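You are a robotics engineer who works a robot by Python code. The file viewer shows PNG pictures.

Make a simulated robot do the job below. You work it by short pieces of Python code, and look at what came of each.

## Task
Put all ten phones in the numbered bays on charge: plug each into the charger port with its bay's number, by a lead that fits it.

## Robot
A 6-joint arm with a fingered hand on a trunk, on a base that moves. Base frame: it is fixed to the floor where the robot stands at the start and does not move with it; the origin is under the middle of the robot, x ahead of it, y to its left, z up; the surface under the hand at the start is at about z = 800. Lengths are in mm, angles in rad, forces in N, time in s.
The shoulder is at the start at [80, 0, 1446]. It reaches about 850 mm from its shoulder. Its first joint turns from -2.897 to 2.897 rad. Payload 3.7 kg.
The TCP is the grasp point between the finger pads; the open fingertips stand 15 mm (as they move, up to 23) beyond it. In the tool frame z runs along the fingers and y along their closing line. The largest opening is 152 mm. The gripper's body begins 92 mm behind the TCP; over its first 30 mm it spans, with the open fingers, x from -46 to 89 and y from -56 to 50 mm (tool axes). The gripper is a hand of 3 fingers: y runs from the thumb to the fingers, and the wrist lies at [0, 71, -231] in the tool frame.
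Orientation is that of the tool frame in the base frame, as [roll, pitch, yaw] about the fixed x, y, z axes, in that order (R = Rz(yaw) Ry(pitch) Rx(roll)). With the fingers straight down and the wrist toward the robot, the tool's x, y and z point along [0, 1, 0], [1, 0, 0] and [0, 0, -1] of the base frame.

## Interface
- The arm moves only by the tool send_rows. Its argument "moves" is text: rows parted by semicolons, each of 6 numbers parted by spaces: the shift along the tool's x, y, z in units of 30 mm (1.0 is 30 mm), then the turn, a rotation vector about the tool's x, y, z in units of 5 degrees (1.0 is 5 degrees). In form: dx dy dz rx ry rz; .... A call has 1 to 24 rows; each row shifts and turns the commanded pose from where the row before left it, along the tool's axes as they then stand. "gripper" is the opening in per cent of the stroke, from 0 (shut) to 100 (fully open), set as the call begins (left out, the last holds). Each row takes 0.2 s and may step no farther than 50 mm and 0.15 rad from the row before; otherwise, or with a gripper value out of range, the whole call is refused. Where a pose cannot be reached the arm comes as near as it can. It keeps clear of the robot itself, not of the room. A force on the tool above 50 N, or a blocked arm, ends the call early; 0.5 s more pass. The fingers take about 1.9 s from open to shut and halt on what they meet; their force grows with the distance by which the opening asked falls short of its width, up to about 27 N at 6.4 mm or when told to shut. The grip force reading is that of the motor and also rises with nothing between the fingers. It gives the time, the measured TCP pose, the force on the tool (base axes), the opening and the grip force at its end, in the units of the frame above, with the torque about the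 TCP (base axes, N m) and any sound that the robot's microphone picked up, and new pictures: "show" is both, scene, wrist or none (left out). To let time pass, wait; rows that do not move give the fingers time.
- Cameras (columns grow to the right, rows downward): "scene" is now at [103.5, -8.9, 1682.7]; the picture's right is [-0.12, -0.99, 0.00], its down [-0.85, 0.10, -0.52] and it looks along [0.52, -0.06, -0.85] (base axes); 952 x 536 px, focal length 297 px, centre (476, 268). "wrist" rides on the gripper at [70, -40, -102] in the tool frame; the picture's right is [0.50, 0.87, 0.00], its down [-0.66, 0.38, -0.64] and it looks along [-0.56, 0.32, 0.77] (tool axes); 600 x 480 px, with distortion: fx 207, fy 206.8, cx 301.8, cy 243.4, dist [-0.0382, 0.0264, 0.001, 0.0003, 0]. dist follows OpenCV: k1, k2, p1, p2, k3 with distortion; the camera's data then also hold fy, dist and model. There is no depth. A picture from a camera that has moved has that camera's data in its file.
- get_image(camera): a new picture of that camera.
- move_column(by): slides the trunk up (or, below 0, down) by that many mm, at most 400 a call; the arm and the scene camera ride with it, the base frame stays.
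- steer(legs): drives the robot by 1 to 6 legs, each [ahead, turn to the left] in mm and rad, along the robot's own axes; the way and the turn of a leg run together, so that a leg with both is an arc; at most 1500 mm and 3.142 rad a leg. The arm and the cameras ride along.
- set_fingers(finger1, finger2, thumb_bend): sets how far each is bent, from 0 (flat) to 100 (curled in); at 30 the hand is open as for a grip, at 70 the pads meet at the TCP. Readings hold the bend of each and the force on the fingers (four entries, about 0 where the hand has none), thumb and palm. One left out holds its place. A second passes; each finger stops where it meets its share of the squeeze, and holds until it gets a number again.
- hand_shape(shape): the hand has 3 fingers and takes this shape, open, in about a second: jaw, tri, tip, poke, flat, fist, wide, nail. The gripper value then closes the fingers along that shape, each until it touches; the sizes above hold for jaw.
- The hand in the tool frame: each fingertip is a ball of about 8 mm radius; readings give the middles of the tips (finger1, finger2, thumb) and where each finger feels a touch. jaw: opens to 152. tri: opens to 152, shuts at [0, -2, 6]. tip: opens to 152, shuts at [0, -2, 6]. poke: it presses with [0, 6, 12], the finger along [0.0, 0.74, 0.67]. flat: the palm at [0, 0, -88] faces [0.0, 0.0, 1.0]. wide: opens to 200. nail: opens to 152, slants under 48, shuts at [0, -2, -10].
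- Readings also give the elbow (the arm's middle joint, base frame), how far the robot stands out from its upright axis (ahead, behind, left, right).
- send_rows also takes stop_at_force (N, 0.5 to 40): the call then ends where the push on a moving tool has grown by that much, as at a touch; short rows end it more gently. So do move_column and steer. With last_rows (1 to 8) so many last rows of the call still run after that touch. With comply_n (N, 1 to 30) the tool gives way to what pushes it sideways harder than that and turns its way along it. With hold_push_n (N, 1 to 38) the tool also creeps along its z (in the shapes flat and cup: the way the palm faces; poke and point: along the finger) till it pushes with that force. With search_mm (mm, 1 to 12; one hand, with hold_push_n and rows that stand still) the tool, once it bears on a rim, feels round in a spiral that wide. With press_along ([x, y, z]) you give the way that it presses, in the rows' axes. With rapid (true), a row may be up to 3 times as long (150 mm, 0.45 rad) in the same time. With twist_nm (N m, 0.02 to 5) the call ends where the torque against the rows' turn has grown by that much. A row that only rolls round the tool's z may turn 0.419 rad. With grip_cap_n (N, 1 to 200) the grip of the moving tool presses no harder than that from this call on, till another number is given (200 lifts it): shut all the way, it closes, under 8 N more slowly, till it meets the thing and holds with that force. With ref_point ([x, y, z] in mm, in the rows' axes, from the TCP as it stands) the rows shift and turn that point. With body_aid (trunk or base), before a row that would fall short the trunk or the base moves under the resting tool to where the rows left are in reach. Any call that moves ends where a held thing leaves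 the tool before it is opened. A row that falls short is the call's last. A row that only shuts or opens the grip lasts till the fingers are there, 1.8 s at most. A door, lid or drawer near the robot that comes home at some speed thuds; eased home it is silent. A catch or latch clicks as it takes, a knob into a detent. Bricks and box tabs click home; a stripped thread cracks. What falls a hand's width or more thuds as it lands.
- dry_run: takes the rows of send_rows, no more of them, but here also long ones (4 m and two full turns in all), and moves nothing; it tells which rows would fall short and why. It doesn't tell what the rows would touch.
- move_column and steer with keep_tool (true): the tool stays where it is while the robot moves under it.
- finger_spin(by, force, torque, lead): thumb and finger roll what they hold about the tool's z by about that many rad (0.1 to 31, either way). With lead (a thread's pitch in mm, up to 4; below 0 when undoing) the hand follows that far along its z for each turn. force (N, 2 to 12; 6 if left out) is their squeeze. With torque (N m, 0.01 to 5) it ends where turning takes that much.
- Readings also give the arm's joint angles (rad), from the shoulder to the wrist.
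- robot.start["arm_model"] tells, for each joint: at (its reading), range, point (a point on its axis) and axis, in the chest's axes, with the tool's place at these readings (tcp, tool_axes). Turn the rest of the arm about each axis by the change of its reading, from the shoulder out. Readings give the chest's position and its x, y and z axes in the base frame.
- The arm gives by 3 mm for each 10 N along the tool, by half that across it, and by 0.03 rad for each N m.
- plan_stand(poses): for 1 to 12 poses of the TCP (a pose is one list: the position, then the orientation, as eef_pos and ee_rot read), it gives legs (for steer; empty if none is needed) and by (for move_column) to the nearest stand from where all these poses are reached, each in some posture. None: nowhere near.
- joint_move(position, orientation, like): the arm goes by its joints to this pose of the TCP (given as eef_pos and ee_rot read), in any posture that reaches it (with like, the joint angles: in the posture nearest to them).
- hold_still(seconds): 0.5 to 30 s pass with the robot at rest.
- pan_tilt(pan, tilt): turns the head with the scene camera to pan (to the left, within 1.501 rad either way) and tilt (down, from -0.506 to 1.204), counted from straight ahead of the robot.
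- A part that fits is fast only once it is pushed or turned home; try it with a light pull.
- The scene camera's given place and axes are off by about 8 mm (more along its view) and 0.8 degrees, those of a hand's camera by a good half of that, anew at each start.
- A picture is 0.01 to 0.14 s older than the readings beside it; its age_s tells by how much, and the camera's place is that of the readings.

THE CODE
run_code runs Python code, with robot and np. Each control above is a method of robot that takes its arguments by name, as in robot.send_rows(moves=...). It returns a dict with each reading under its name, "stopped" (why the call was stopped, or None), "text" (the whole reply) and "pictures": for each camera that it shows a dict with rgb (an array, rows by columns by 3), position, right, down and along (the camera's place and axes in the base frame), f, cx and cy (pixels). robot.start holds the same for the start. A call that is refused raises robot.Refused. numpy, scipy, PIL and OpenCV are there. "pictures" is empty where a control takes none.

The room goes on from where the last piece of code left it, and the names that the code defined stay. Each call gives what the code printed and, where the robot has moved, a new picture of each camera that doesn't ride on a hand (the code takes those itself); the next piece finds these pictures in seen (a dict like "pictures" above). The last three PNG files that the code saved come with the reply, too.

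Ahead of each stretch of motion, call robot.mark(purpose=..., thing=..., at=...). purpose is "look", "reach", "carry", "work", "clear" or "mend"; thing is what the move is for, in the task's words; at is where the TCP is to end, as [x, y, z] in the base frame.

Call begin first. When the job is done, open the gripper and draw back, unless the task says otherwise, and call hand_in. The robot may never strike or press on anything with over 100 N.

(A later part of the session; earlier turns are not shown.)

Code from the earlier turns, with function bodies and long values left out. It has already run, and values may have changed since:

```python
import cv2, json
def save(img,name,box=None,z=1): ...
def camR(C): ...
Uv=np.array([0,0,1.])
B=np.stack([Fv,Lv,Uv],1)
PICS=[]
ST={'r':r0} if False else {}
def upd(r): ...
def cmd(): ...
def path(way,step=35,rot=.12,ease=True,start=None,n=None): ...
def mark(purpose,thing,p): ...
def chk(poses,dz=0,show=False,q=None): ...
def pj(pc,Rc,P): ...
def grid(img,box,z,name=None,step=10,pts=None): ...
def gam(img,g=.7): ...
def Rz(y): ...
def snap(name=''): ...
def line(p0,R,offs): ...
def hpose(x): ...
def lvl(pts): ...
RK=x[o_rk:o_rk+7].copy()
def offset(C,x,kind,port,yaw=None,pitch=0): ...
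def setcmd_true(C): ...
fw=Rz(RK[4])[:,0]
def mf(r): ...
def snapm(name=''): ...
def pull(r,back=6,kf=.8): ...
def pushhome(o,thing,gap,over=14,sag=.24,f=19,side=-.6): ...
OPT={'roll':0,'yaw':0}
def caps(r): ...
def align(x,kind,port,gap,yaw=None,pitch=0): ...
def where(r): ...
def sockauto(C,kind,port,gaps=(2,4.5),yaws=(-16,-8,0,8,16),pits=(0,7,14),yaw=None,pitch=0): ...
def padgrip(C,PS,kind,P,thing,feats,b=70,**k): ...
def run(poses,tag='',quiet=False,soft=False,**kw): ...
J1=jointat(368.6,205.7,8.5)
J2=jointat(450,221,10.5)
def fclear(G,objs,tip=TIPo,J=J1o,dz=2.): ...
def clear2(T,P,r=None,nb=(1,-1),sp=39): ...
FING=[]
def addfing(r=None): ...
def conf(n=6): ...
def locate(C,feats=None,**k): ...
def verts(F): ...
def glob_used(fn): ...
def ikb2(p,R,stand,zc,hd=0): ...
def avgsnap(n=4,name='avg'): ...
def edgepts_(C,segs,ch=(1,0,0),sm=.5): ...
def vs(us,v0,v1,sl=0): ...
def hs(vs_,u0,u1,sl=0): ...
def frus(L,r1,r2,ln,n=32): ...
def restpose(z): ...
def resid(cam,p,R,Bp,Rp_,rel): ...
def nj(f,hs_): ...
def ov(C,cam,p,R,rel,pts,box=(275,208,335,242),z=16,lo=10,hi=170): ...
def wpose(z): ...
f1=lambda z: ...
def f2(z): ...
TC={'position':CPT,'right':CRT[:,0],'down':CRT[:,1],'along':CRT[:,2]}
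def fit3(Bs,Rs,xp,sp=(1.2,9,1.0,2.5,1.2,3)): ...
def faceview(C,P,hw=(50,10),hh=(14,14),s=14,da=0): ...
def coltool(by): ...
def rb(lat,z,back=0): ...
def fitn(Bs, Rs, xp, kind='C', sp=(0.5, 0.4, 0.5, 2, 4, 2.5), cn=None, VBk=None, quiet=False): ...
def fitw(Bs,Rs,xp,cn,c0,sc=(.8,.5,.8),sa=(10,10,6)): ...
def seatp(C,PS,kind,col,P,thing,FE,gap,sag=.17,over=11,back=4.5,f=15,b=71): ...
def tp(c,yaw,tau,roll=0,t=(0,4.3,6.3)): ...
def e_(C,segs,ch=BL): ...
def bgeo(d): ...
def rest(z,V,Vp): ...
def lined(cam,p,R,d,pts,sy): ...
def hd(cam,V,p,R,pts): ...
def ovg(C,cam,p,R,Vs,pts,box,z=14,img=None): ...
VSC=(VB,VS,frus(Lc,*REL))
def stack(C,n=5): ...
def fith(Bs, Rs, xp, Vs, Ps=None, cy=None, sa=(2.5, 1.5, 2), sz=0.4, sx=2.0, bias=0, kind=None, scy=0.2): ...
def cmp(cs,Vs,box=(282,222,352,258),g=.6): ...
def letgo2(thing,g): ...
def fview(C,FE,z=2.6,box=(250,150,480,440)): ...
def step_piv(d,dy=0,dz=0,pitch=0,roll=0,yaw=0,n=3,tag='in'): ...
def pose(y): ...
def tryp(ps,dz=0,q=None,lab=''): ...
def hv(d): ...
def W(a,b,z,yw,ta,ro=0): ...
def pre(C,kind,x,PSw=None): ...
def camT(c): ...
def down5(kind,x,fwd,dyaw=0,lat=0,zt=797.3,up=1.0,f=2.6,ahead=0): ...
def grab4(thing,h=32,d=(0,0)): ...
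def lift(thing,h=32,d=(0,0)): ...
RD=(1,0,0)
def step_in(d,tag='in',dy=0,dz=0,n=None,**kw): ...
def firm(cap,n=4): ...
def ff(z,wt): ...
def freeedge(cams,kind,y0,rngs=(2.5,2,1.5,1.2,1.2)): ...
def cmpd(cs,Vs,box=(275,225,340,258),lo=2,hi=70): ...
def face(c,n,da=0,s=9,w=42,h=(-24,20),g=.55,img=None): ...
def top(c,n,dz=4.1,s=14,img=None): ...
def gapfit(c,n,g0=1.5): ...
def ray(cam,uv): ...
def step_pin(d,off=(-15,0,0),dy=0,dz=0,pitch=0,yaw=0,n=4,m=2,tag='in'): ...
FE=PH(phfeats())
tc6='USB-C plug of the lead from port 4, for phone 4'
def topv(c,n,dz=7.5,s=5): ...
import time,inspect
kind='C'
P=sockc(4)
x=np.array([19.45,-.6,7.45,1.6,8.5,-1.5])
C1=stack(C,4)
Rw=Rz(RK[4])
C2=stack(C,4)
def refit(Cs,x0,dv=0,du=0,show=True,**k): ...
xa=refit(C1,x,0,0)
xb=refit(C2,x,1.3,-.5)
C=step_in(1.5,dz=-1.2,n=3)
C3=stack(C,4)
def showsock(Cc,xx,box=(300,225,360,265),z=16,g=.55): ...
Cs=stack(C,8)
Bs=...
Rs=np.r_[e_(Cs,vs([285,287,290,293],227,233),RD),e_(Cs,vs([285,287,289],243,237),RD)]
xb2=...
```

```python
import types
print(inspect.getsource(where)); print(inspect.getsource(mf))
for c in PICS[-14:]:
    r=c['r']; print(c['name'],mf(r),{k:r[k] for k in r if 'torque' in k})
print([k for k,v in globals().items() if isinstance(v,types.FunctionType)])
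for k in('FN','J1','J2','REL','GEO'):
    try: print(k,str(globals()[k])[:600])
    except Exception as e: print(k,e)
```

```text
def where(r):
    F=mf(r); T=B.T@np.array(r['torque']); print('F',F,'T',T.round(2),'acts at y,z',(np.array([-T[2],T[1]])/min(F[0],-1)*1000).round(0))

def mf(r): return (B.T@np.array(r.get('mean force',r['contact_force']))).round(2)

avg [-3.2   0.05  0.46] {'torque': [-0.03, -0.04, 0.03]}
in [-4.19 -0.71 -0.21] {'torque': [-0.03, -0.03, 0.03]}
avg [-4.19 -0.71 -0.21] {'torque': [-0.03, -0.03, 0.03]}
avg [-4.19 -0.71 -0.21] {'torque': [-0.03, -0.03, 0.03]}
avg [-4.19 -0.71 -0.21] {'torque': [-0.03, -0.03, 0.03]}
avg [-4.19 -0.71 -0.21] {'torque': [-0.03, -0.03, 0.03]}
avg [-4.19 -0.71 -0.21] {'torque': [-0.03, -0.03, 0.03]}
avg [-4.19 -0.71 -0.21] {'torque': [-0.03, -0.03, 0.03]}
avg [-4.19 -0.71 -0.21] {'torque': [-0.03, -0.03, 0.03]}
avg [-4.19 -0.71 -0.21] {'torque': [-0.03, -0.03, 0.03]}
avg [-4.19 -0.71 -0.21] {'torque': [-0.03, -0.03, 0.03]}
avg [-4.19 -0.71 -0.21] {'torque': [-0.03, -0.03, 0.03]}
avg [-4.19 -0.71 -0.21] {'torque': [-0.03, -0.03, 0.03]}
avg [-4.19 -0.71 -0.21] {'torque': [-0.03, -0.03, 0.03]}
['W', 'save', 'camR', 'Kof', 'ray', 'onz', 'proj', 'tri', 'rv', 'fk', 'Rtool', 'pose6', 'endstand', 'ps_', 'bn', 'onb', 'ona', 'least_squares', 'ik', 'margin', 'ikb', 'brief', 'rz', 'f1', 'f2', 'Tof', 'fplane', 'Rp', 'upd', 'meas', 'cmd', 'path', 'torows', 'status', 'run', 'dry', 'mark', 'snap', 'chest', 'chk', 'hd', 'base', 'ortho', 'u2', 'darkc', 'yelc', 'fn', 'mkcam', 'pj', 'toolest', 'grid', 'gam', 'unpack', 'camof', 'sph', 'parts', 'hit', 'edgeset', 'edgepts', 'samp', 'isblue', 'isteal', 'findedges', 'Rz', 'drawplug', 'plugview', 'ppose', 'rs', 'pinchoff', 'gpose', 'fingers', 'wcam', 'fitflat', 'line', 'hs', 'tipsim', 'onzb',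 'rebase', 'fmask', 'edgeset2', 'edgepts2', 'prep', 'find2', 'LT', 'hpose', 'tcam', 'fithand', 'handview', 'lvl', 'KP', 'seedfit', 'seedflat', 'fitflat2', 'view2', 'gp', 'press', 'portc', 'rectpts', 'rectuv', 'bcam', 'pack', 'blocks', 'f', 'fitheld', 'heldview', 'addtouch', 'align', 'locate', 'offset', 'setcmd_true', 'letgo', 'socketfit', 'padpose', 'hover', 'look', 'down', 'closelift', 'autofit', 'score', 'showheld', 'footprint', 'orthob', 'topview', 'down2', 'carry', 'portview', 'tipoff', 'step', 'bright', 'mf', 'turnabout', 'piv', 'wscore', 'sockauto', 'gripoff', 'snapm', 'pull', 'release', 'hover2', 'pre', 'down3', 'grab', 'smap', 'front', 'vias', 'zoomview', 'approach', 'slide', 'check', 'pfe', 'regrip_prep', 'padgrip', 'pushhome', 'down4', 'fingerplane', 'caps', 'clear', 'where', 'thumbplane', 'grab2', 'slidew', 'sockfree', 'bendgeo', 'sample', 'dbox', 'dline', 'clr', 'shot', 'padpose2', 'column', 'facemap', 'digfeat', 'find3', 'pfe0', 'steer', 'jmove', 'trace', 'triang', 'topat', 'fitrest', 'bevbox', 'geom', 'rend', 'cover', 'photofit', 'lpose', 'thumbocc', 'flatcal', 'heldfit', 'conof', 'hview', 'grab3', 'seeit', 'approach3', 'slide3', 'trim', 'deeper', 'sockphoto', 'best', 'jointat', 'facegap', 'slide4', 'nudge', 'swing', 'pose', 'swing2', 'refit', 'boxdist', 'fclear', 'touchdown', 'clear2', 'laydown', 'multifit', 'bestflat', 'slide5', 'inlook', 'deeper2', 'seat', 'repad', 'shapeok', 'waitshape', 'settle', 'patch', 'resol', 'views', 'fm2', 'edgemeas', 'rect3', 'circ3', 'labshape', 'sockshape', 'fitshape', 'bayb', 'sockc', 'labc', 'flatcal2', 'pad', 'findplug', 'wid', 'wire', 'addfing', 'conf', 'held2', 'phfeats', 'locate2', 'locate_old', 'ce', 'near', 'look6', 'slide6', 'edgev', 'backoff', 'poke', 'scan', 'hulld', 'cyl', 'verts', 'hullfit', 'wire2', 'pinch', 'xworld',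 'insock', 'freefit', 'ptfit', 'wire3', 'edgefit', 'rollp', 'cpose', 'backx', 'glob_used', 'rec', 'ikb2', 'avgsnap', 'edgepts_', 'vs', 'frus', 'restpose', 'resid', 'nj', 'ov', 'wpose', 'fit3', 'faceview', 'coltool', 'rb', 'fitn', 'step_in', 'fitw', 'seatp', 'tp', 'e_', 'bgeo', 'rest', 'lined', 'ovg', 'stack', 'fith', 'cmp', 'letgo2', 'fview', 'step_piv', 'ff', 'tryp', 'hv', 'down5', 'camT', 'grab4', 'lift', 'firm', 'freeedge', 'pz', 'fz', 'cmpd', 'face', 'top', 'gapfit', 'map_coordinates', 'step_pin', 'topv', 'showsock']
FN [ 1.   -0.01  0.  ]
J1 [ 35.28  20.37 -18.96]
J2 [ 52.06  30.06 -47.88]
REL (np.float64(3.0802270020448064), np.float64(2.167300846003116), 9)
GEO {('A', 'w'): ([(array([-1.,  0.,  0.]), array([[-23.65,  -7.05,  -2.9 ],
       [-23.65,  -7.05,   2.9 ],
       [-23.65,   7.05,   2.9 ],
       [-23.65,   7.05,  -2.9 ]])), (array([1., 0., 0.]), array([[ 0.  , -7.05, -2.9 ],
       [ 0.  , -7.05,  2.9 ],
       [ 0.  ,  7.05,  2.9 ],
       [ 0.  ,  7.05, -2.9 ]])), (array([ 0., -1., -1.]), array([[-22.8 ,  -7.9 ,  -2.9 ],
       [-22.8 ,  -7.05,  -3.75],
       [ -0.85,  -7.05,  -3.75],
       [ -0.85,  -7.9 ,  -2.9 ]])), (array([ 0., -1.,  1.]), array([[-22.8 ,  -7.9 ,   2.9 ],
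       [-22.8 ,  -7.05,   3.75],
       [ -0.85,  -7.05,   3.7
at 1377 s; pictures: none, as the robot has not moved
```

```python
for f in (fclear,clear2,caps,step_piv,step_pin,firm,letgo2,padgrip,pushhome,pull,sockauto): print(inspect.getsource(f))
seenr=[]
for c in PICS[-80:]:
    r=c['r']
    if any(r is q for q in seenr): continue
    seenr.append(r); print(c['name'],mf(r),(B.T@np.array(r['torque'])).round(3),r['finger forces'][:2])
```

```text
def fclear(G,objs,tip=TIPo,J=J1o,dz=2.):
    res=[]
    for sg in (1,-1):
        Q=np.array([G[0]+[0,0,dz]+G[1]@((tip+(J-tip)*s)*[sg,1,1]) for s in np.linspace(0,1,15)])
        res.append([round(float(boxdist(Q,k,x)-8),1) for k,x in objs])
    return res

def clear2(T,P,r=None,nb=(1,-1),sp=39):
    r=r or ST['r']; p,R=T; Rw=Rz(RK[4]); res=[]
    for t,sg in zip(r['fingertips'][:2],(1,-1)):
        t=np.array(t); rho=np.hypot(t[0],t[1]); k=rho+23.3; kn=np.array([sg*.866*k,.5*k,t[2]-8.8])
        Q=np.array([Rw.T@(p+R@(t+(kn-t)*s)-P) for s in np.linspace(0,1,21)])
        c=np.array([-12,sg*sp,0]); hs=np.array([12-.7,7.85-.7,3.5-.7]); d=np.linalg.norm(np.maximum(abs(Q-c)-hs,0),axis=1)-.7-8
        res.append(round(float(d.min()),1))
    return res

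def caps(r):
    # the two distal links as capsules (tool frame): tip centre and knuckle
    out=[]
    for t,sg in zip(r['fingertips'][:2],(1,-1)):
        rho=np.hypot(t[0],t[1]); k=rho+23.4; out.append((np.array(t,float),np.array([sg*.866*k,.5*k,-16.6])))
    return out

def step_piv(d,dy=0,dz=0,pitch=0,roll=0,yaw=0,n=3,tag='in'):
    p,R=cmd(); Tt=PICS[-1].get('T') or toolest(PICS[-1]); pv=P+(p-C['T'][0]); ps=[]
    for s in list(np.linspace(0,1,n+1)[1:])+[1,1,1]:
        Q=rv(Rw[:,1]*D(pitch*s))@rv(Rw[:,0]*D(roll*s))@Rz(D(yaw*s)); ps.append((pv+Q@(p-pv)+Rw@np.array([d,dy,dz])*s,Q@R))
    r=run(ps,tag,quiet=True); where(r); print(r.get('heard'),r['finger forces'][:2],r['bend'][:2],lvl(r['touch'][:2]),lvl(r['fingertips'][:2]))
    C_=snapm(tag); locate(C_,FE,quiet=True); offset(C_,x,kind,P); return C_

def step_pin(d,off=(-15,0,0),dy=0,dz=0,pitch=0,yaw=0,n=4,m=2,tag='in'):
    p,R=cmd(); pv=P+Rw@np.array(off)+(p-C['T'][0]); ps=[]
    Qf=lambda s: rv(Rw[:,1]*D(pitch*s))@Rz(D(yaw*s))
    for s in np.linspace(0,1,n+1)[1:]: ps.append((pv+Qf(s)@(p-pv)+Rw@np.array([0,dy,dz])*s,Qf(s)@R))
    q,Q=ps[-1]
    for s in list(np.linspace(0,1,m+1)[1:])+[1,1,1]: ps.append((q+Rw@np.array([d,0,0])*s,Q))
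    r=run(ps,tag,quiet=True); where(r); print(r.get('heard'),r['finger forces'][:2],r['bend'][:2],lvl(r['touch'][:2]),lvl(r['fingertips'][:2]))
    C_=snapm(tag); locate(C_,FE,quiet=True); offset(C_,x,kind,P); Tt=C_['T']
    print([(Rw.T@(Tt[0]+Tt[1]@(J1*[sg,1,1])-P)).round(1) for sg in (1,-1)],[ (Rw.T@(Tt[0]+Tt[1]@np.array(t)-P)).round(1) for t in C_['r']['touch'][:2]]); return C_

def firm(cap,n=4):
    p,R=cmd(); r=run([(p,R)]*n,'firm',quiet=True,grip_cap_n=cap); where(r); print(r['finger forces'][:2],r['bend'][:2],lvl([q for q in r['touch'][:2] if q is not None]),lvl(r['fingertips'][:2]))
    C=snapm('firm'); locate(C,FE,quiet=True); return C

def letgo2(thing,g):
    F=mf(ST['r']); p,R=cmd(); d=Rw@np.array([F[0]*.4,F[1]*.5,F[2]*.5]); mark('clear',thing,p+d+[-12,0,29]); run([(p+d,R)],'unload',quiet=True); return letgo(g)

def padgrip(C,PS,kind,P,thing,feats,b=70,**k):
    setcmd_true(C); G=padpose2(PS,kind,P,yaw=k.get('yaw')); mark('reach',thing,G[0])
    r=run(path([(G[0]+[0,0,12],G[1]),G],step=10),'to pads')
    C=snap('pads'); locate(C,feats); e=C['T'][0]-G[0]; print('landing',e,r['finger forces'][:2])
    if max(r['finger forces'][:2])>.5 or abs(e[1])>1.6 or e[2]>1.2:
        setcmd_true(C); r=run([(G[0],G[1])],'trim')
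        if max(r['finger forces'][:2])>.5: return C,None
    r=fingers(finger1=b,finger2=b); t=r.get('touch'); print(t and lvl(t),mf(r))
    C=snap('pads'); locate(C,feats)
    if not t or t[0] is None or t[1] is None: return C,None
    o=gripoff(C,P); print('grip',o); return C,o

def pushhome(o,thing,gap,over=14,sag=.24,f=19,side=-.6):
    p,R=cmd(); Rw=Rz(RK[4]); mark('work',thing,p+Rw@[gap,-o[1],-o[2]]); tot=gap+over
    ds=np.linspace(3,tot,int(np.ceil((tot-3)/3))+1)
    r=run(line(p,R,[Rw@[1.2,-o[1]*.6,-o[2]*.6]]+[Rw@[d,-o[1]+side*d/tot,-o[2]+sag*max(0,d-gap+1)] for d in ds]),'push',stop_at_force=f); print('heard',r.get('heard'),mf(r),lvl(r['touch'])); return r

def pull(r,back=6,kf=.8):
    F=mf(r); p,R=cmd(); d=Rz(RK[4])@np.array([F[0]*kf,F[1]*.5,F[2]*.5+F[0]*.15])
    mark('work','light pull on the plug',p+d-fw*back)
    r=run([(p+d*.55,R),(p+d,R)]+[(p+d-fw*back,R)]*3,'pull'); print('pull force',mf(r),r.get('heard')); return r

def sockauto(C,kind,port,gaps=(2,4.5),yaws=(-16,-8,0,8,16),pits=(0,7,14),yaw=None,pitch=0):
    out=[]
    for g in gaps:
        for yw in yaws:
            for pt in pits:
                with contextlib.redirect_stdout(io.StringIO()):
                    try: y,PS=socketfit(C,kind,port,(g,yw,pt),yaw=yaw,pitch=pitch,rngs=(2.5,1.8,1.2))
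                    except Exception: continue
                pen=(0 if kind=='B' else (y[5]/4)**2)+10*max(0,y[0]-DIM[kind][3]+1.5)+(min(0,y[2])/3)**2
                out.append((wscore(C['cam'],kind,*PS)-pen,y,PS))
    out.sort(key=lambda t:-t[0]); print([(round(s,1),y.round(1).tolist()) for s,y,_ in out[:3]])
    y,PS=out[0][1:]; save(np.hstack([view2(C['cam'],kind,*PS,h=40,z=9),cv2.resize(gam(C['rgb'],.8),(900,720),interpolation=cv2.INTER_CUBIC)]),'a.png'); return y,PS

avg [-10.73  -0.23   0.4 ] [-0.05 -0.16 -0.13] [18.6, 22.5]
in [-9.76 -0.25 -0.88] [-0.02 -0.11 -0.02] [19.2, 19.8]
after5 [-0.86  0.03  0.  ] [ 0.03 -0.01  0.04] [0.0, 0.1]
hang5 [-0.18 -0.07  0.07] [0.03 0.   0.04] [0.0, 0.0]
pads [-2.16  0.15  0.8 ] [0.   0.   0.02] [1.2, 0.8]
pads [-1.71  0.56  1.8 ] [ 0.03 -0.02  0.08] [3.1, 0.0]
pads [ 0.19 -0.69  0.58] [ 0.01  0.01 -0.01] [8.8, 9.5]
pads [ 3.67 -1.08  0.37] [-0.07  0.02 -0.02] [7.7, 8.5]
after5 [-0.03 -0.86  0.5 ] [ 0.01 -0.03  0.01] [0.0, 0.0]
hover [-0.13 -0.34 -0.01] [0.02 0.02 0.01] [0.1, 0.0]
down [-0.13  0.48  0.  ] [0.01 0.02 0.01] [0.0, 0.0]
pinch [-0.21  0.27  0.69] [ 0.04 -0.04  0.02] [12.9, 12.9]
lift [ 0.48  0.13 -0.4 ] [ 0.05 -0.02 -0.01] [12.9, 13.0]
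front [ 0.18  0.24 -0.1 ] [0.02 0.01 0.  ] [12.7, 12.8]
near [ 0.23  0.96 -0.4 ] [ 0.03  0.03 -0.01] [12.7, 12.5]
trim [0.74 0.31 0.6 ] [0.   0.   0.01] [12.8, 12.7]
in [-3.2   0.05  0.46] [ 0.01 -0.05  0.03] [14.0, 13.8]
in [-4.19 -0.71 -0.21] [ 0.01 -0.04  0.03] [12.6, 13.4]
at 1377 s; pictures: none, as the robot has not moved
```

```python
Tt=C['T']; r=ST['r']
for (t,kn) in caps(r):
    print([ (Rw.T@(Tt[0]+Tt[1]@(t+(kn-t)*s)-P)).round(1) for s in(0,.5,1)])
print([(Rw.T@(Tt[0]+Tt[1]@(J1*[sg,1,1])-P)).round(1) for sg in (1,-1)],[(Rw.T@(Tt[0]+Tt[1]@(J2*[sg,1,1])-P)).round(1) for sg in (1,-1)])
# earlier C insertions: force against nominal depth
seenr=[]
for i,c in enumerate(PICS):
    r_=c['r']
    if c['name'] in('avg',) or any(r_ is q for q in seenr[-5:]): continue
    seenr.append(r_)
    if c['name'] in('in','slide','look6','slid','deeper','near','trim','hang','firm','poke') and 'T' in c and c['T'][0][2]>870:
        p=c['T'][0]; print(i,c['name'],p.round(1),mf(r_),r_['finger forces'][:2],r_['bend'][:2])
```

```text
[array([-20.1,  11.9,   6.7]), array([-15.4,  21.7,  11.9]), array([-10.8,  31.6,  17.2])]
[array([-18.4, -13.5,   6.1]), array([-14.7, -23.9,  11.4]), array([-11.1, -34.4,  16.6])]
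[array([-9.4, 35.5, 20.3]), array([-11.6, -35.1,  19. ])] [array([-10.5,  51.7,  51.1]), array([-13.8, -52.4,  49.1])]
293 near [716.6 428.6 899. ] [ 0.8  -0.11  0.1 ] [13.0, 13.0] [72.0, 72.0]
294 trim [717.1 428.4 899.8] [ 0.36 -1.17  0.  ] [13.0, 13.1] [72.0, 72.0]
295 trim [718.3 429.3 899.5] [-0.53 -0.85  0.8 ] [13.4, 13.2] [72.0, 72.0]
296 in [720.8 429.2 900.8] [-3.84  0.29  0.3 ] [14.7, 14.9] [72.0, 72.0]
298 in [720.7 429.4 899.5] [-4.85 -0.11  0.75] [14.9, 15.2] [72.0, 72.0]
300 near [718.4 428.3 898.3] [-0.68 -0.23  0.  ] [12.4, 12.7] [73.0, 72.0]
301 in [721.2 428.3 896.2] [-4.2  -0.77  0.06] [14.0, 14.7] [74.0, 71.0]
302 in [721.7 428.4 901.1] [-3.87 -0.26 -1.23] [14.6, 16.4] [74.0, 71.0]
303 in [730.7 429.1 902.1] [-1.28  0.23 -0.41] [9.7, 9.4] [79.0, 72.0]
360 near [715.1 423.3 907. ] [ 0.61 -0.85 -0.6 ] [11.7, 11.7] [69.0, 69.0]
361 trim [716.8 424.  907.6] [ 0.38 -0.17  0.5 ] [11.7, 11.7] [69.0, 69.0]
362 in [721.7 423.6 907.4] [-3.74 -0.56  0.6 ] [13.8, 13.3] [69.0, 69.0]
366 in [720.4 426.2 907.3] [-0.09 -0.87  0.57] [12.9, 12.3] [69.0, 69.0]
367 in [721.3 425.6 907.5] [-3.67 -1.1   0.45] [13.8, 13.3] [69.0, 69.0]
368 in [725.8 426.8 906.7] [ 0.26 -1.46  0.5 ] [13.5, 13.0] [69.0, 69.0]
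384 near [721.1 264.3 899.2] [-0.12  0.34 -0.2 ] [14.5, 14.7] [72.0, 72.0]
385 in [723.7 264.5 899.1] [-3.12  0.23  0.19] [16.5, 16.0] [72.0, 72.0]
386 in [724.3 264.6 899.4] [-4.9  -0.18 -0.02] [16.9, 17.2] [72.0, 73.0]
387 in [725.2 264.9 899.8] [-7.07 -1.48 -0.25] [17.2, 18.6] [72.0, 73.0]
388 in [726.6 264.2 900.1] [-7.93  1.35  0.41] [18.8, 17.7] [72.0, 73.0]
389 in [727.8 264.7 899.7] [-8.99  0.98  0.38] [18.1, 18.3] [72.0, 73.0]
394 hang [714.9 262.4 927.4] [-0.08  0.04 -0.12] [0.0, 0.1] [63.0, 63.0]
410 near [715.3 346.  901. ] [0.28 0.04 0.2 ] [15.2, 15.2] [73.0, 73.0]
411 in [721.2 346.7 901.1] [-0.95 -0.07 -0.14] [15.6, 15.7] [73.0, 73.0]
412 in [723.6 347.2 900.8] [-3.52 -0.38 -0.25] [16.5, 17.0] [73.0, 73.0]
413 in [726.8 346.3 900.7] [-4.25  0.27 -0.14] [17.4, 17.0] [73.0, 73.0]
414 in [728.9 345.2 901. ] [-8.57  0.76 -1.02] [19.8, 18.7] [73.0, 73.0]
415 in [730.7 345.7 900.3] [-7.58 -0.06 -0.13] [19.3, 19.0] [73.0, 73.0]
416 in [731.2 345.9 900.3] [-10.07  -1.21   0.66] [20.3, 20.6] [73.0, 73.0]
417 in [731.5 345.8 900.4] [-11.99  -0.21   1.47] [22.0, 21.5] [73.0, 73.0]
418 in [732.2 345.7 901. ] [-16.16   0.92   2.62] [26.4, 24.9] [73.0, 73.0]
512 near [721.2 510.8 899.2] [ 0.73  0.45 -0.5 ] [7.6, 7.6] [72.0, 72.0]
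513 trim [722.4 510.  897.5] [-0.88 -0.33  0.  ] [7.8, 7.9] [72.0, 72.0]
514 trim [722.2 511.  898.4] [-0.35 -0.62  0.1 ] [7.6, 7.8] [72.0, 72.0]
515 in [727.  509.7 898.8] [-2.24  0.05 -0.06] [7.7, 7.8] [72.0, 72.0]
522 in [728.  509.  898.7] [-1.93  0.29 -0.14] [5.5, 5.3] [73.0, 72.0]
523 firm [728.  509.  898.9] [-2.33 -0.38 -0.14] [5.6, 5.5] [73.0, 72.0]
524 firm [728.  509.  898.8] [-2.67 -0.38  0.12] [6.5, 6.4] [73.0, 71.0]
525 firm [728.  509.1 898.8] [-2.47 -0.25  0.16] [6.4, 6.2] [73.0, 71.0]
532 in [728.5 510.9 903.4] [-3.06 -2.23  0.52] [5.8, 8.2] [73.0, 71.0]
533 in [729.4 513.3 903.4] [-2.02 -1.51  0.49] [6.2, 7.5] [73.0, 71.0]
540 in [729.1 514.  903.1] [-0.57 -1.18  0.15] [4.8, 6.6] [73.0, 71.0]
541 in [726.8 513.9 902.7] [-0.06 -0.02  0.04] [5.5, 5.6] [73.0, 71.0]
591 near [722.3 511.  897.6] [-0.08  0.06  0.2 ] [12.4, 12.2] [72.0, 72.0]
592 trim [723.5 509.2 899.2] [ 0.39  0.83 -0.7 ] [12.3, 12.3] [72.0, 72.0]
593 in [726.3 510.1 899.2] [-3.87  0.16  0.23] [13.4, 13.7] [72.0, 72.0]
598 in [727.4 510.  899.1] [-6.09 -0.57  0.65] [14.9, 15.4] [72.0, 72.0]
602 in [727.5 510.  899.1] [-7.2  -0.29  0.3 ] [15.2, 15.8] [72.0, 72.0]
606 in [728.2 509.9 899.1] [-8.66 -0.88  0.46] [16.1, 16.9] [72.0, 72.0]
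610 hang [716.1 509.9 928.9] [ 0.25 -0.   -0.17] [0.0, 0.0] [63.0, 63.0]
659 near [711.6 593.6 902.8] [-0.23  0.68 -0.1 ] [13.4, 13.4] [73.0, 72.0]
660 trim [714.  592.6 902.7] [-1.53 -0.34  0.  ] [13.4, 13.4] [73.0, 72.0]
664 in [717.9 593.4 901.4] [-2.34 -1.13 -0.07] [13.5, 14.2] [73.0, 73.0]
668 in [719.1 592.  903. ] [-2.95  0.41 -0.76] [14.8, 14.7] [73.0, 73.0]
672 in [723.9 592.1 902.1] [-7.39 -0.27 -0.08] [16.4, 16.7] [73.0, 73.0]
676 in [730.2 591.5 902.6] [-9.81  1.32 -0.95] [19.2, 18.2] [73.0, 73.0]
731 near [712.1 510.6 970.2] [-0.59  0.71  0.2 ] [14.1, 14.0] [73.0, 73.0]
740 in [720.2 510.5 970.5] [-0.23  0.09 -0.14] [12.2, 12.1] [74.0, 74.0]
765 in [723.2 510.5 970.6] [-2.41 -0.32 -0.34] [13.9, 14.0] [74.0, 75.0]
776 in [726.6 510.4 970.7] [-2.7  -0.15 -0.29] [14.4, 14.3] [74.0, 75.0]
787 in [732.1 510.6 969.7] [-8.22 -0.64  0.91] [17.0, 17.6] [75.0, 75.0]
796 in [732.9 510.4 970.9] [-10.53  -0.43  -0.25] [19.5, 19.4] [75.0, 75.0]
838 near [719.5 592.6 971.6] [ 0.63 -0.49  0.5 ] [12.1, 12.2] [72.0, 72.0]
844 near [719.4 592.8 971.6] [-0.13  0.48 -0.4 ] [12.2, 12.2] [72.0, 72.0]
845 in [725.4 591.9 970.7] [-2.3   0.75 -0.11] [12.8, 12.2] [72.0, 73.0]
851 in [727.6 592.2 972.2] [-5.6   0.35  0.27] [15.2, 14.8] [72.0, 73.0]
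856 in [728.5 591.4 971.2] [-6.8   0.85  1.03] [14.6, 14.1] [72.0, 73.0]
861 hang [ 715.   591.8 1000.6] [ 0.06  0.22 -0.36] [0.0, 0.0] [63.0, 63.0]
897 near [720.6 425.2 971. ] [ 0.22 -0.04 -0.3 ] [14.5, 14.5] [72.0, 73.0]
903 trim [719.2 427.1 969.7] [ 0.86 -0.03  0.3 ] [14.5, 14.5] [72.0, 73.0]
904 in [723.5 427.9 969.2] [-2.21  0.07  0.03] [15.6, 15.4] [72.0, 73.0]
910 in [726.4 428.1 970.4] [-4.8   0.88  0.12] [16.3, 15.7] [72.0, 74.0]
925 in [728.  425.7 968.4] [-5.56  1.64  0.59] [17.3, 16.0] [72.0, 74.0]
931 hang [715.1 424.  996.2] [-0.11 -0.32  0.04] [0.0, 0.0] [63.0, 63.0]
991 near [712.2 263.6 970.9] [ 0.69 -0.41  0.  ] [14.2, 14.1] [74.0, 74.0]
1000 in [719.3 263.7 970.6] [-1.87  0.1   0.18] [14.9, 14.9] [74.0, 74.0]
1009 in [724.8 263.3 970.3] [-6.4   0.99  0.09] [17.8, 17.2] [74.0, 74.0]
1016 in [728.1 263.4 970.9] [-10.73  -0.23   0.4 ] [18.6, 22.5] [74.0, 74.0]
1023 in [732.4 264.1 970.7] [-9.76 -0.25 -0.88] [19.2, 19.8] [74.0, 74.0]
1067 near [718.7 347.8 973. ] [ 0.23  0.96 -0.4 ] [12.7, 12.5] [72.0, 72.0]
1076 trim [719.8 347.  972. ] [0.74 0.31 0.6 ] [12.8, 12.7] [72.0, 72.0]
1084 in [722.9 347.6 972.6] [-3.2   0.05  0.46] [14.0, 13.8] [72.0, 72.0]
1089 in [724.7 347.4 971.3] [-4.19 -0.71 -0.21] [12.6, 13.4] [73.0, 72.0]
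at 1377 s; pictures: none, as the robot has not moved
```

```python
def rows_rel(L,tag):
    p,R=cmd(); r=run(line(p,R,[Rw@np.array(q,float) for q in L]),tag,quiet=True); where(r); print(r.get('heard'),r['finger forces'][:2],r['bend'][:2],lvl(r['touch'][:2]),lvl(r['fingertips'][:2]))
    C=snapm(tag); locate(C,FE,quiet=True); offset(C,x,kind,P); return C
def refit2(Cs,x0,du=0,dv=0,cy=None,**k):
    Bs=np.r_[e_(Cs,vs([299.5+du,301+du,303+du*.7],222,229.5),RD),e_(Cs,hs([227.5+dv*.6,229+dv*.6],292+du,301+du),RD),e_(Cs,vs([296+du,298+du,300+du,303+du*.5,306,309,312,315,318],251.5,244),RD),e_(Cs,hs([242.5+dv,244.5+dv],288+du,297+du),RD)]
    Rs=np.r_[e_(Cs,vs([285+du,287+du,290+du,292+du],227+dv,233+dv),RD),e_(Cs,vs([285+du,287+du,288.5+du],243+dv,237+dv),RD)]
    kw=dict(sa=(2,8,3),bias=.38,sx=2,sz=.6,scy=.2); kw.update(k)
    y=fith(Bs,Rs,x0,VSC,cy=cy,**kw); offset(Cs,y,kind,P)
    save(ovg(Cs,TC,*hpose(y),VSC,np.r_[Bs,Rs],(276,218,346,258),img=gam(Cs['rgb'],.6)),'a.png'); return y
mark('mend',tc6,cmd()[0]-fw*2+Uv*.8)
C=rows_rel([(-1,0,0),(-2,0,0),(-2.1,-.1,.8),(-2.1,-.1,.8),(-2.1,-.1,.8),(-2.1,-.1,.8)],'back'); C4=stack(C,8)
x_=x; x=xb2; cmp((Cs,C4),VSC,box=(276,220,346,256)); x=x_
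```

```text
F [ 0.39 -0.64 -0.22] T [-0.01  0.01 -0.01] acts at y,z [-10.  -6.]
None [11.7, 12.4] [73.0, 72.0] [array([6.4, 5.1, 5. ]), array([ 6.3, -6.8,  5.9])] [array([ 0.3, 11.1, 12.1]), array([  2.8, -14.2,  12.4])]
tip-port (fwd,left,up) [ 3.24  0.4  -1.15] angle (roll,-pitch,yaw) [-0.16 -0.06 -0.23]
noise 3.3567746980719755
at 1378 s; pictures: scene, a.png
```

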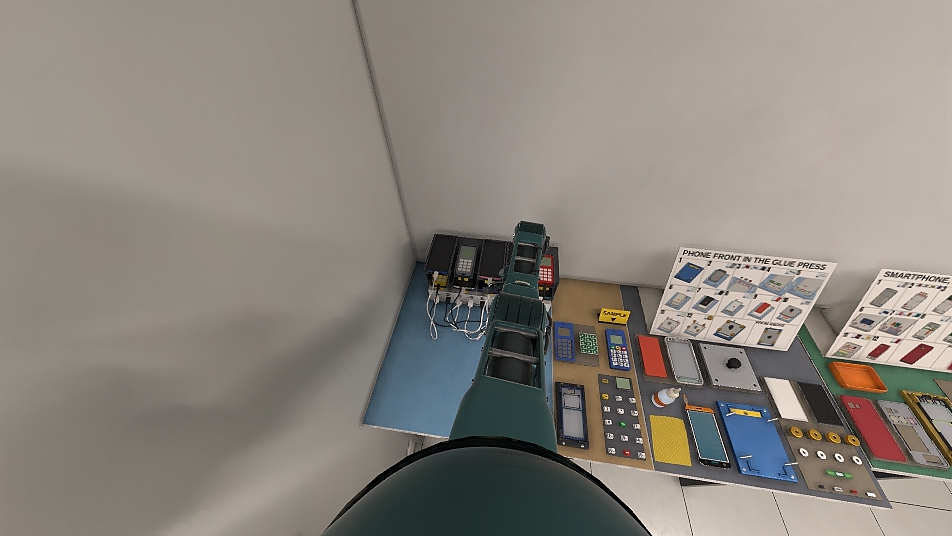

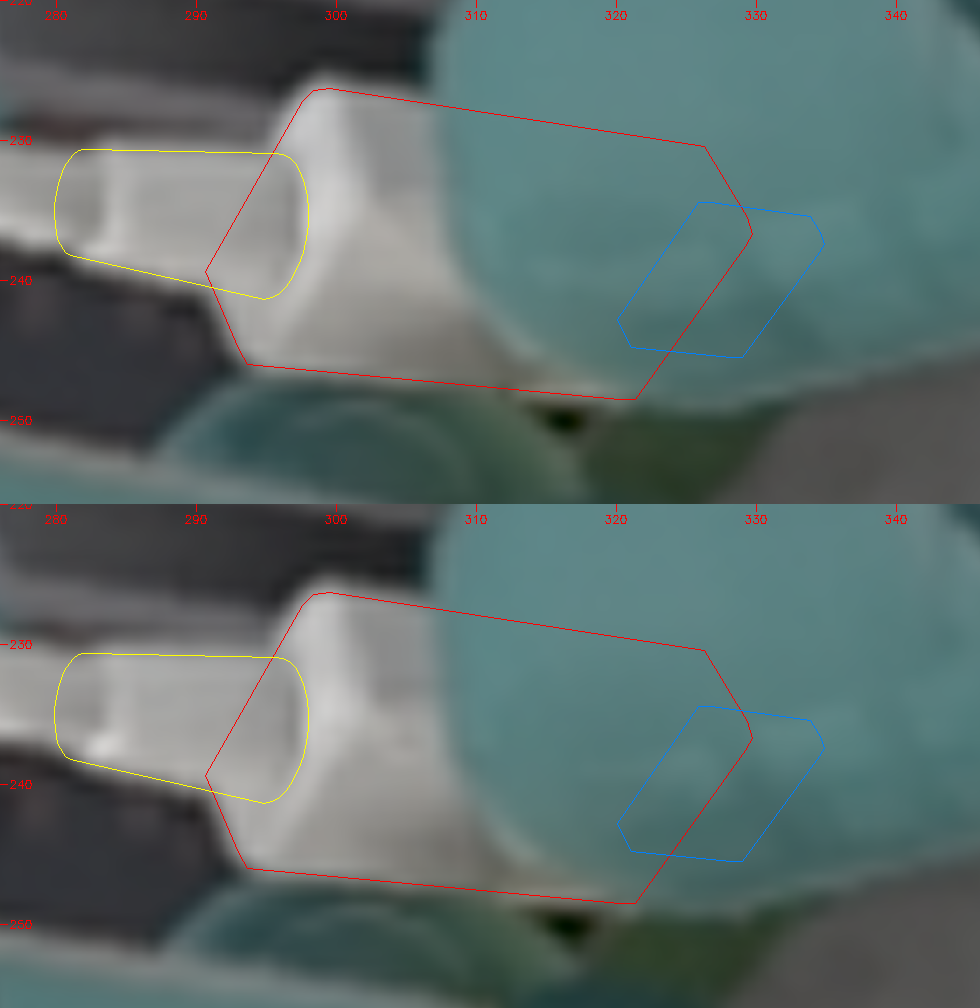

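```python
addfing(); print(conf())
cyv=np.array([6.2,-1.0,5.6])
for yw,sy in((2,1),(3.5,3),(5.5,1)):
    y_=refit2(C4,np.array([17,-.4,7.1,yw,9,-2.5]),cy=cyv,sa=(sy,8,3),sz=1.)
y_=refit2(C4,np.array([17,-.4,7.1,4.5,9,-2.5]),cy=cyv,sa=(1,8,3),sz=1.)
```

```text
(array([ 6.1 , -1.29,  5.58]), np.float64(0.165))
[16.75 -0.6   7.08  2.34  8.6  -2.63  0.32] tip [22.98 -0.34  8.03] [0.27 0.35 0.43] was [23.22 -0.18  8.09] [-0.  -0.1  0.1  0.1  0.1  0.1 -0.1 -0.2 -0.  -0.  -0.2  0.5  0.2 -0.  -0.1  0.  -0.   0.  -0.1 -0.   0.1 -0.1  0.1] [ 0.1  0.1 -0.1  0.3 -0.  -0.  -0.4]
tip-port (fwd,left,up) [ 0.52  0.57 -1.1 ] angle (roll,-pitch,yaw) [-1.18 -0.18  0.51]
[16.89 -0.3   7.43  3.83 10.16 -2.39  0.34] tip [23.07  0.12  8.54] [0.27 0.58 0.67] was [23.21 -0.02  8.09] [ 0.  -0.   0.1 -0.   0.   0.1 -0.1 -0.2 -0.  -0.  -0.2  0.5  0.1 -0.1 -0.   0.  -0.   0.  -0.1 -0.   0.1 -0.2  0.1] [ 0.   0.  -0.1  0.1  0.1  0.  -0.2]
tip-port (fwd,left,up) [ 0.71  1.01 -0.6 ] angle (roll,-pitch,yaw) [-0.69 -1.78  1.92]
[16.98 -0.02  7.75  5.23 11.62 -2.22  0.36] tip [23.12  0.55  9.02] [0.25 0.34 0.42] was [23.19  0.2   8.09] [ 0.   0.   0.1 -0.1 -0.   0.1 -0.1 -0.2 -0.  -0.  -0.2  0.4  0.1 -0.1  0.1  0.1 -0.1  0.  -0.1 -0.   0.1 -0.2  0. ] [-0.1 -0.  -0.2 -0.3  0.3  0.1 -0.1]
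tip-port (fwd,left,up) [ 0.84  1.42 -0.12] angle (roll,-pitch,yaw) [-0.26 -3.28  3.25]
[16.93 -0.18  7.56  4.41 10.77 -2.31  0.35] tip [23.1   0.3   8.74] [0.25 0.34 0.42] was [23.2   0.09  8.09] [ 0.   0.   0.1 -0.  -0.   0.1 -0.1 -0.2 -0.  -0.  -0.2  0.4  0.1 -0.1  0.   0.1 -0.1  0.  -0.1 -0.   0.1 -0.2  0.1] [-0.   0.  -0.1 -0.1  0.2  0.1 -0.2]
tip-port (fwd,left,up) [ 0.77  1.18 -0.4 ] angle (roll,-pitch,yaw) [-0.5  -2.41  2.47]
at 1378 s; pictures: a.png
```

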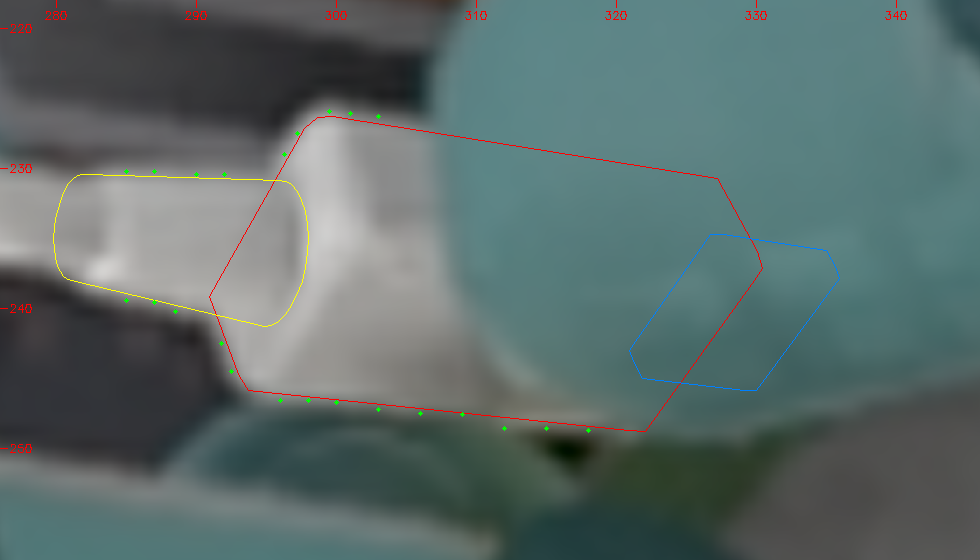

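```python
def planeimg(Cc,z0,ar=(-15,25),br=(-45,45),s=10,g=.6):
    cam=Cc['cam']; a=np.arange(ar[1],ar[0],-1/s); b=np.arange(br[1],br[0],-1/s); A_,B_=np.meshgrid(a,b,indexing='ij')
    Q=P+np.stack([A_,B_,np.full_like(A_,z0)],-1).reshape(-1,3)@Rw.T; uv=pj(cam['position'],camR(cam),Q).reshape(*A_.shape,2).astype(np.float32)
    im=cv2.remap(gam(Cc['rgb'],g).astype(np.uint8),uv[...,0]-.5*0,uv[...,1]-.5*0,cv2.INTER_CUBIC)
    for aa in range(-10,25,5): cv2.line(im,(0,int((ar[1]-aa)*s)),(im.shape[1],int((ar[1]-aa)*s)),(255,0,0) if aa==0 else (90,90,160),1)
    return im
Cf=[c for c in PICS if c['name']=='front'][-1]
save(np.vstack([planeimg(c,5.) for c in(Cf,C1,C2,C4)]),'a.png')
```

```text
at 1378 s; pictures: a.png
```

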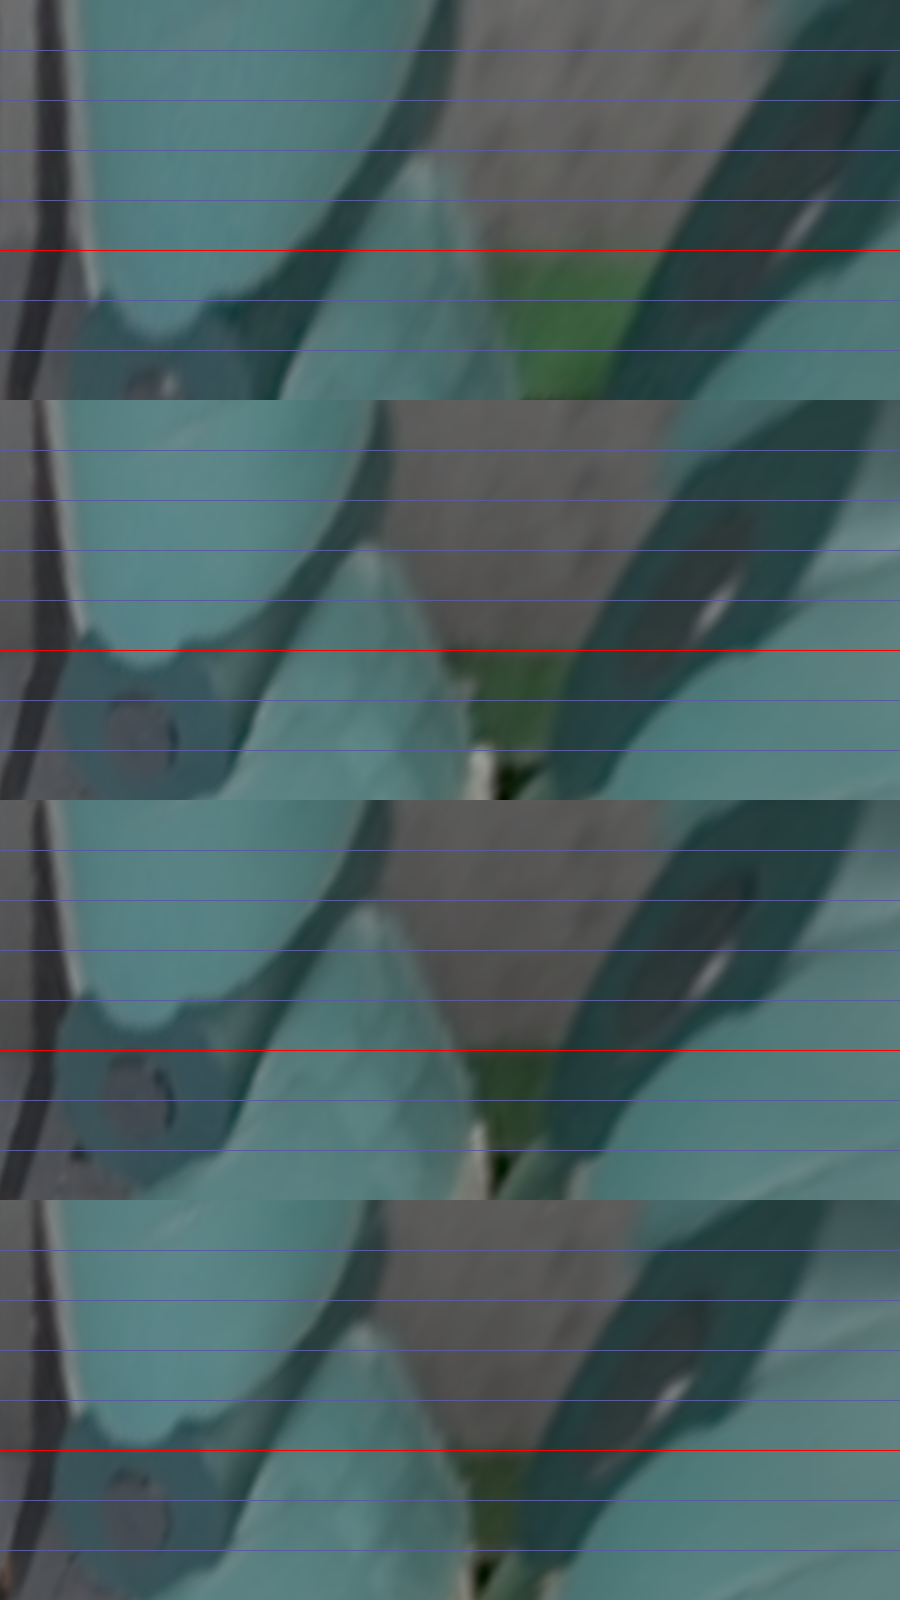

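```python
x=np.array([16.9,-.27,7.47,4.0,10.35,-2.3]); OPT['pitch']=2; OPT['yaw']=-.3
setcmd_true(C); T=align(x,kind,P,1.0); p,R=cmd(); print(T[0]-p,chk([T])[:2])
mark('mend',tc6,T[0]); r=run([(p-fw*1.5,R)]+path([T],start=(p-fw*1.5,R),n=2,ease=False),'line up',quiet=True); addfing(r)
C=snap('near'); locate(C,FE); offset(C,x,kind,P); print(mf(r)); C5=stack(C,6); cmp((C4,C5),VSC,box=(276,220,346,256))
```

```text
[-1.67  0.01  0.54] (np.float64(0.198), np.float64(0.0))
locate2 [-0.32 -0.    0.15  0.03  0.15 -0.01] sd [0.16 0.08 0.17] med 0.35 [('L3', 24), ('L8', 15), ('L9', 15), ('D5', 15), ('D6', 31), ('D7', 19), ('D8', 19), ('D9', 15)]
tip-port (fwd,left,up) [-0.58 -0.07  0.77] angle (roll,-pitch,yaw) [-0.04 -1.8  -0.33]
[ 0.22 -0.04 -1.4 ]
noise 1.5111758370209727
at 1379 s; pictures: scene, a.png
```

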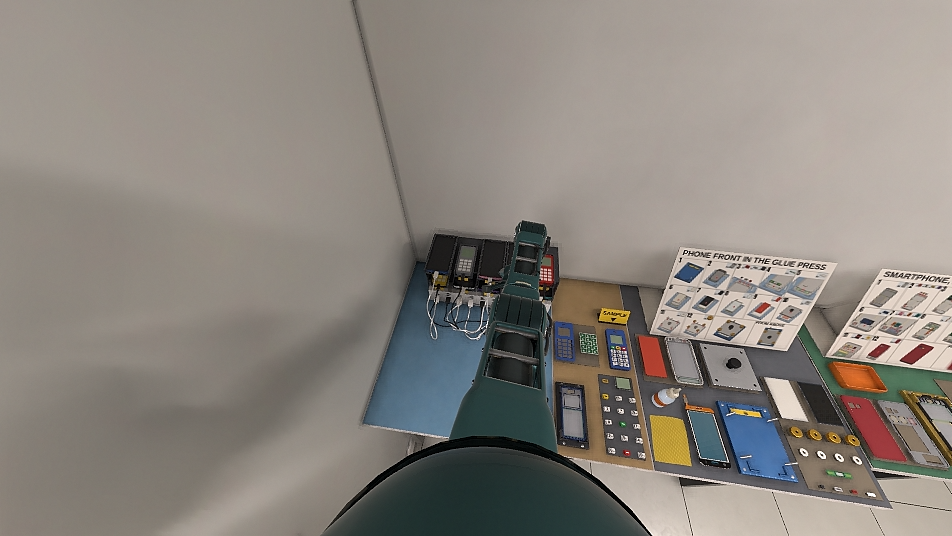

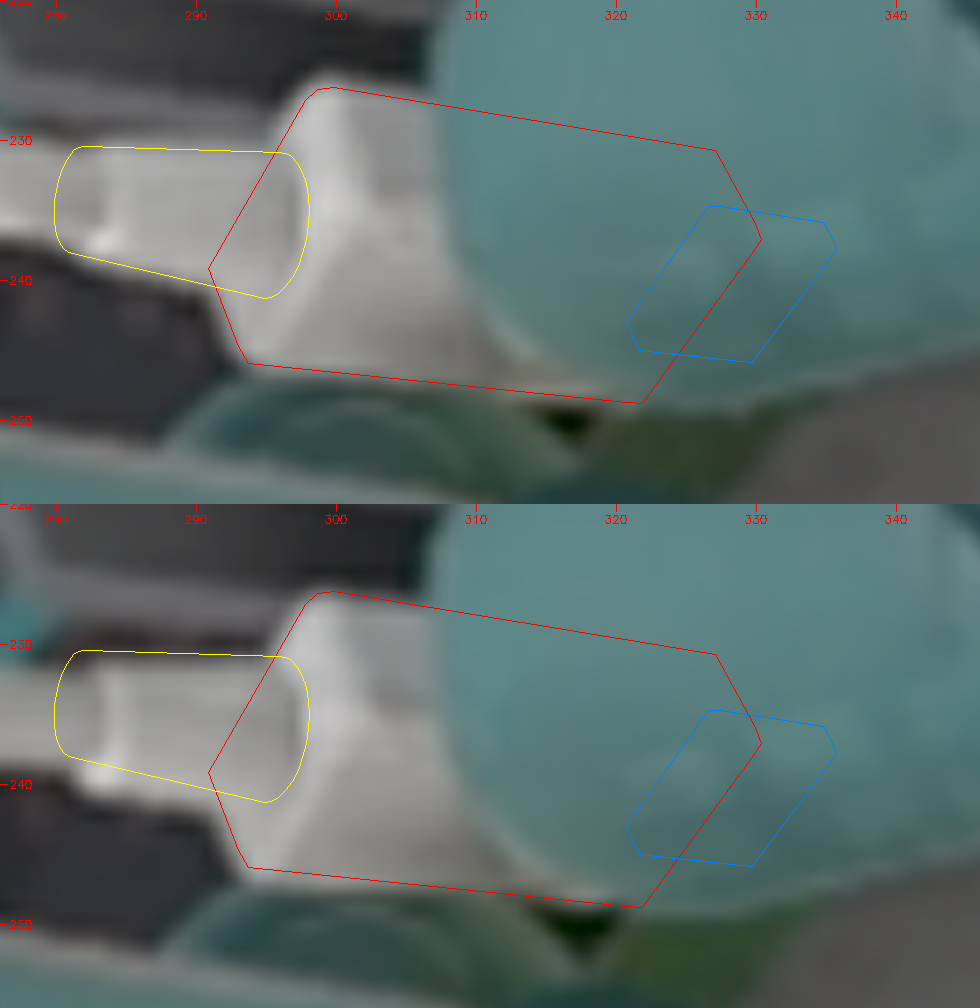

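```python
print(lvl(r['touch'][:2]),lvl(r['fingertips'][:2]),r['finger forces'][:2])
for yw,sy in((2,1),(5.5,1),(4,2)):
    y_=refit2(C5,np.array([17,-.4,6.6,yw,7,-2.5]),dv=1.2,du=.3,cy=cyv,sa=(sy,8,3),sz=1.)
save(np.vstack([showsock(c,xx) for c,xx in((C4,x),(C5,y_))]),'b.png')
```

```text
[array([6.2, 4.6, 5.4]), array([ 7. , -7.2,  5.8])] [array([-0.1, 10.8, 11.4]), array([  2.8, -14.2,  12.4])] [12.1, 12.4]
[16.6  -0.57  6.41  2.63  5.25 -3.88  0.34] tip [22.87 -0.28  6.99] [0.3  0.37 0.45] was [23.25 -0.18  7.37] [ 0.  -0.  -0.2  0.1  0.2 -0.   0.1  0.  -0.1 -0.1 -0.3 -0.5  0.3  0.5 -0.2 -0.1  0.  -0.  -0.1  0.1 -0.   0.2  0. ] [ 0.2  0.2 -0.2  0.6 -0.2 -0.5 -0.3]
tip-port (fwd,left,up) [-1.06 -0.43 -0.81] angle (roll,-pitch,yaw) [-1.77  3.38 -1.44]
[16.92  0.03  7.05  5.56  8.19 -3.37  0.38] tip [23.13  0.63  7.95] [0.25 0.34 0.42] was [23.22  0.2   7.37] [ 0.1  0.1 -0.1 -0.1  0.1  0.   0.2  0.1 -0.1 -0.1 -0.3 -0.5  0.2  0.4 -0.  -0.   0.  -0.  -0.1  0.1 -0.1  0.2 -0. ] [-0.   0.1 -0.2  0.1  0.1 -0.3  0. ]
tip-port (fwd,left,up) [-0.6   0.42  0.13] angle (roll,-pitch,yaw) [-0.87  0.29  1.3 ]
[16.86 -0.12  6.9   4.85  7.48 -3.46  0.37] tip [23.08  0.41  7.72] [0.27 0.52 0.59] was [23.24  0.04  7.37] [ 0.1  0.  -0.2 -0.   0.1  0.   0.1  0.  -0.1 -0.1 -0.3 -0.5  0.3  0.4 -0.1 -0.1  0.  -0.  -0.1  0.1 -0.1  0.2 -0. ] [ 0.   0.1 -0.2  0.4  0.1 -0.3 -0.1]
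tip-port (fwd,left,up) [-0.7   0.21 -0.1 ] angle (roll,-pitch,yaw) [-1.08  1.04  0.64]
at 1379 s; pictures: a.png, b.png
```

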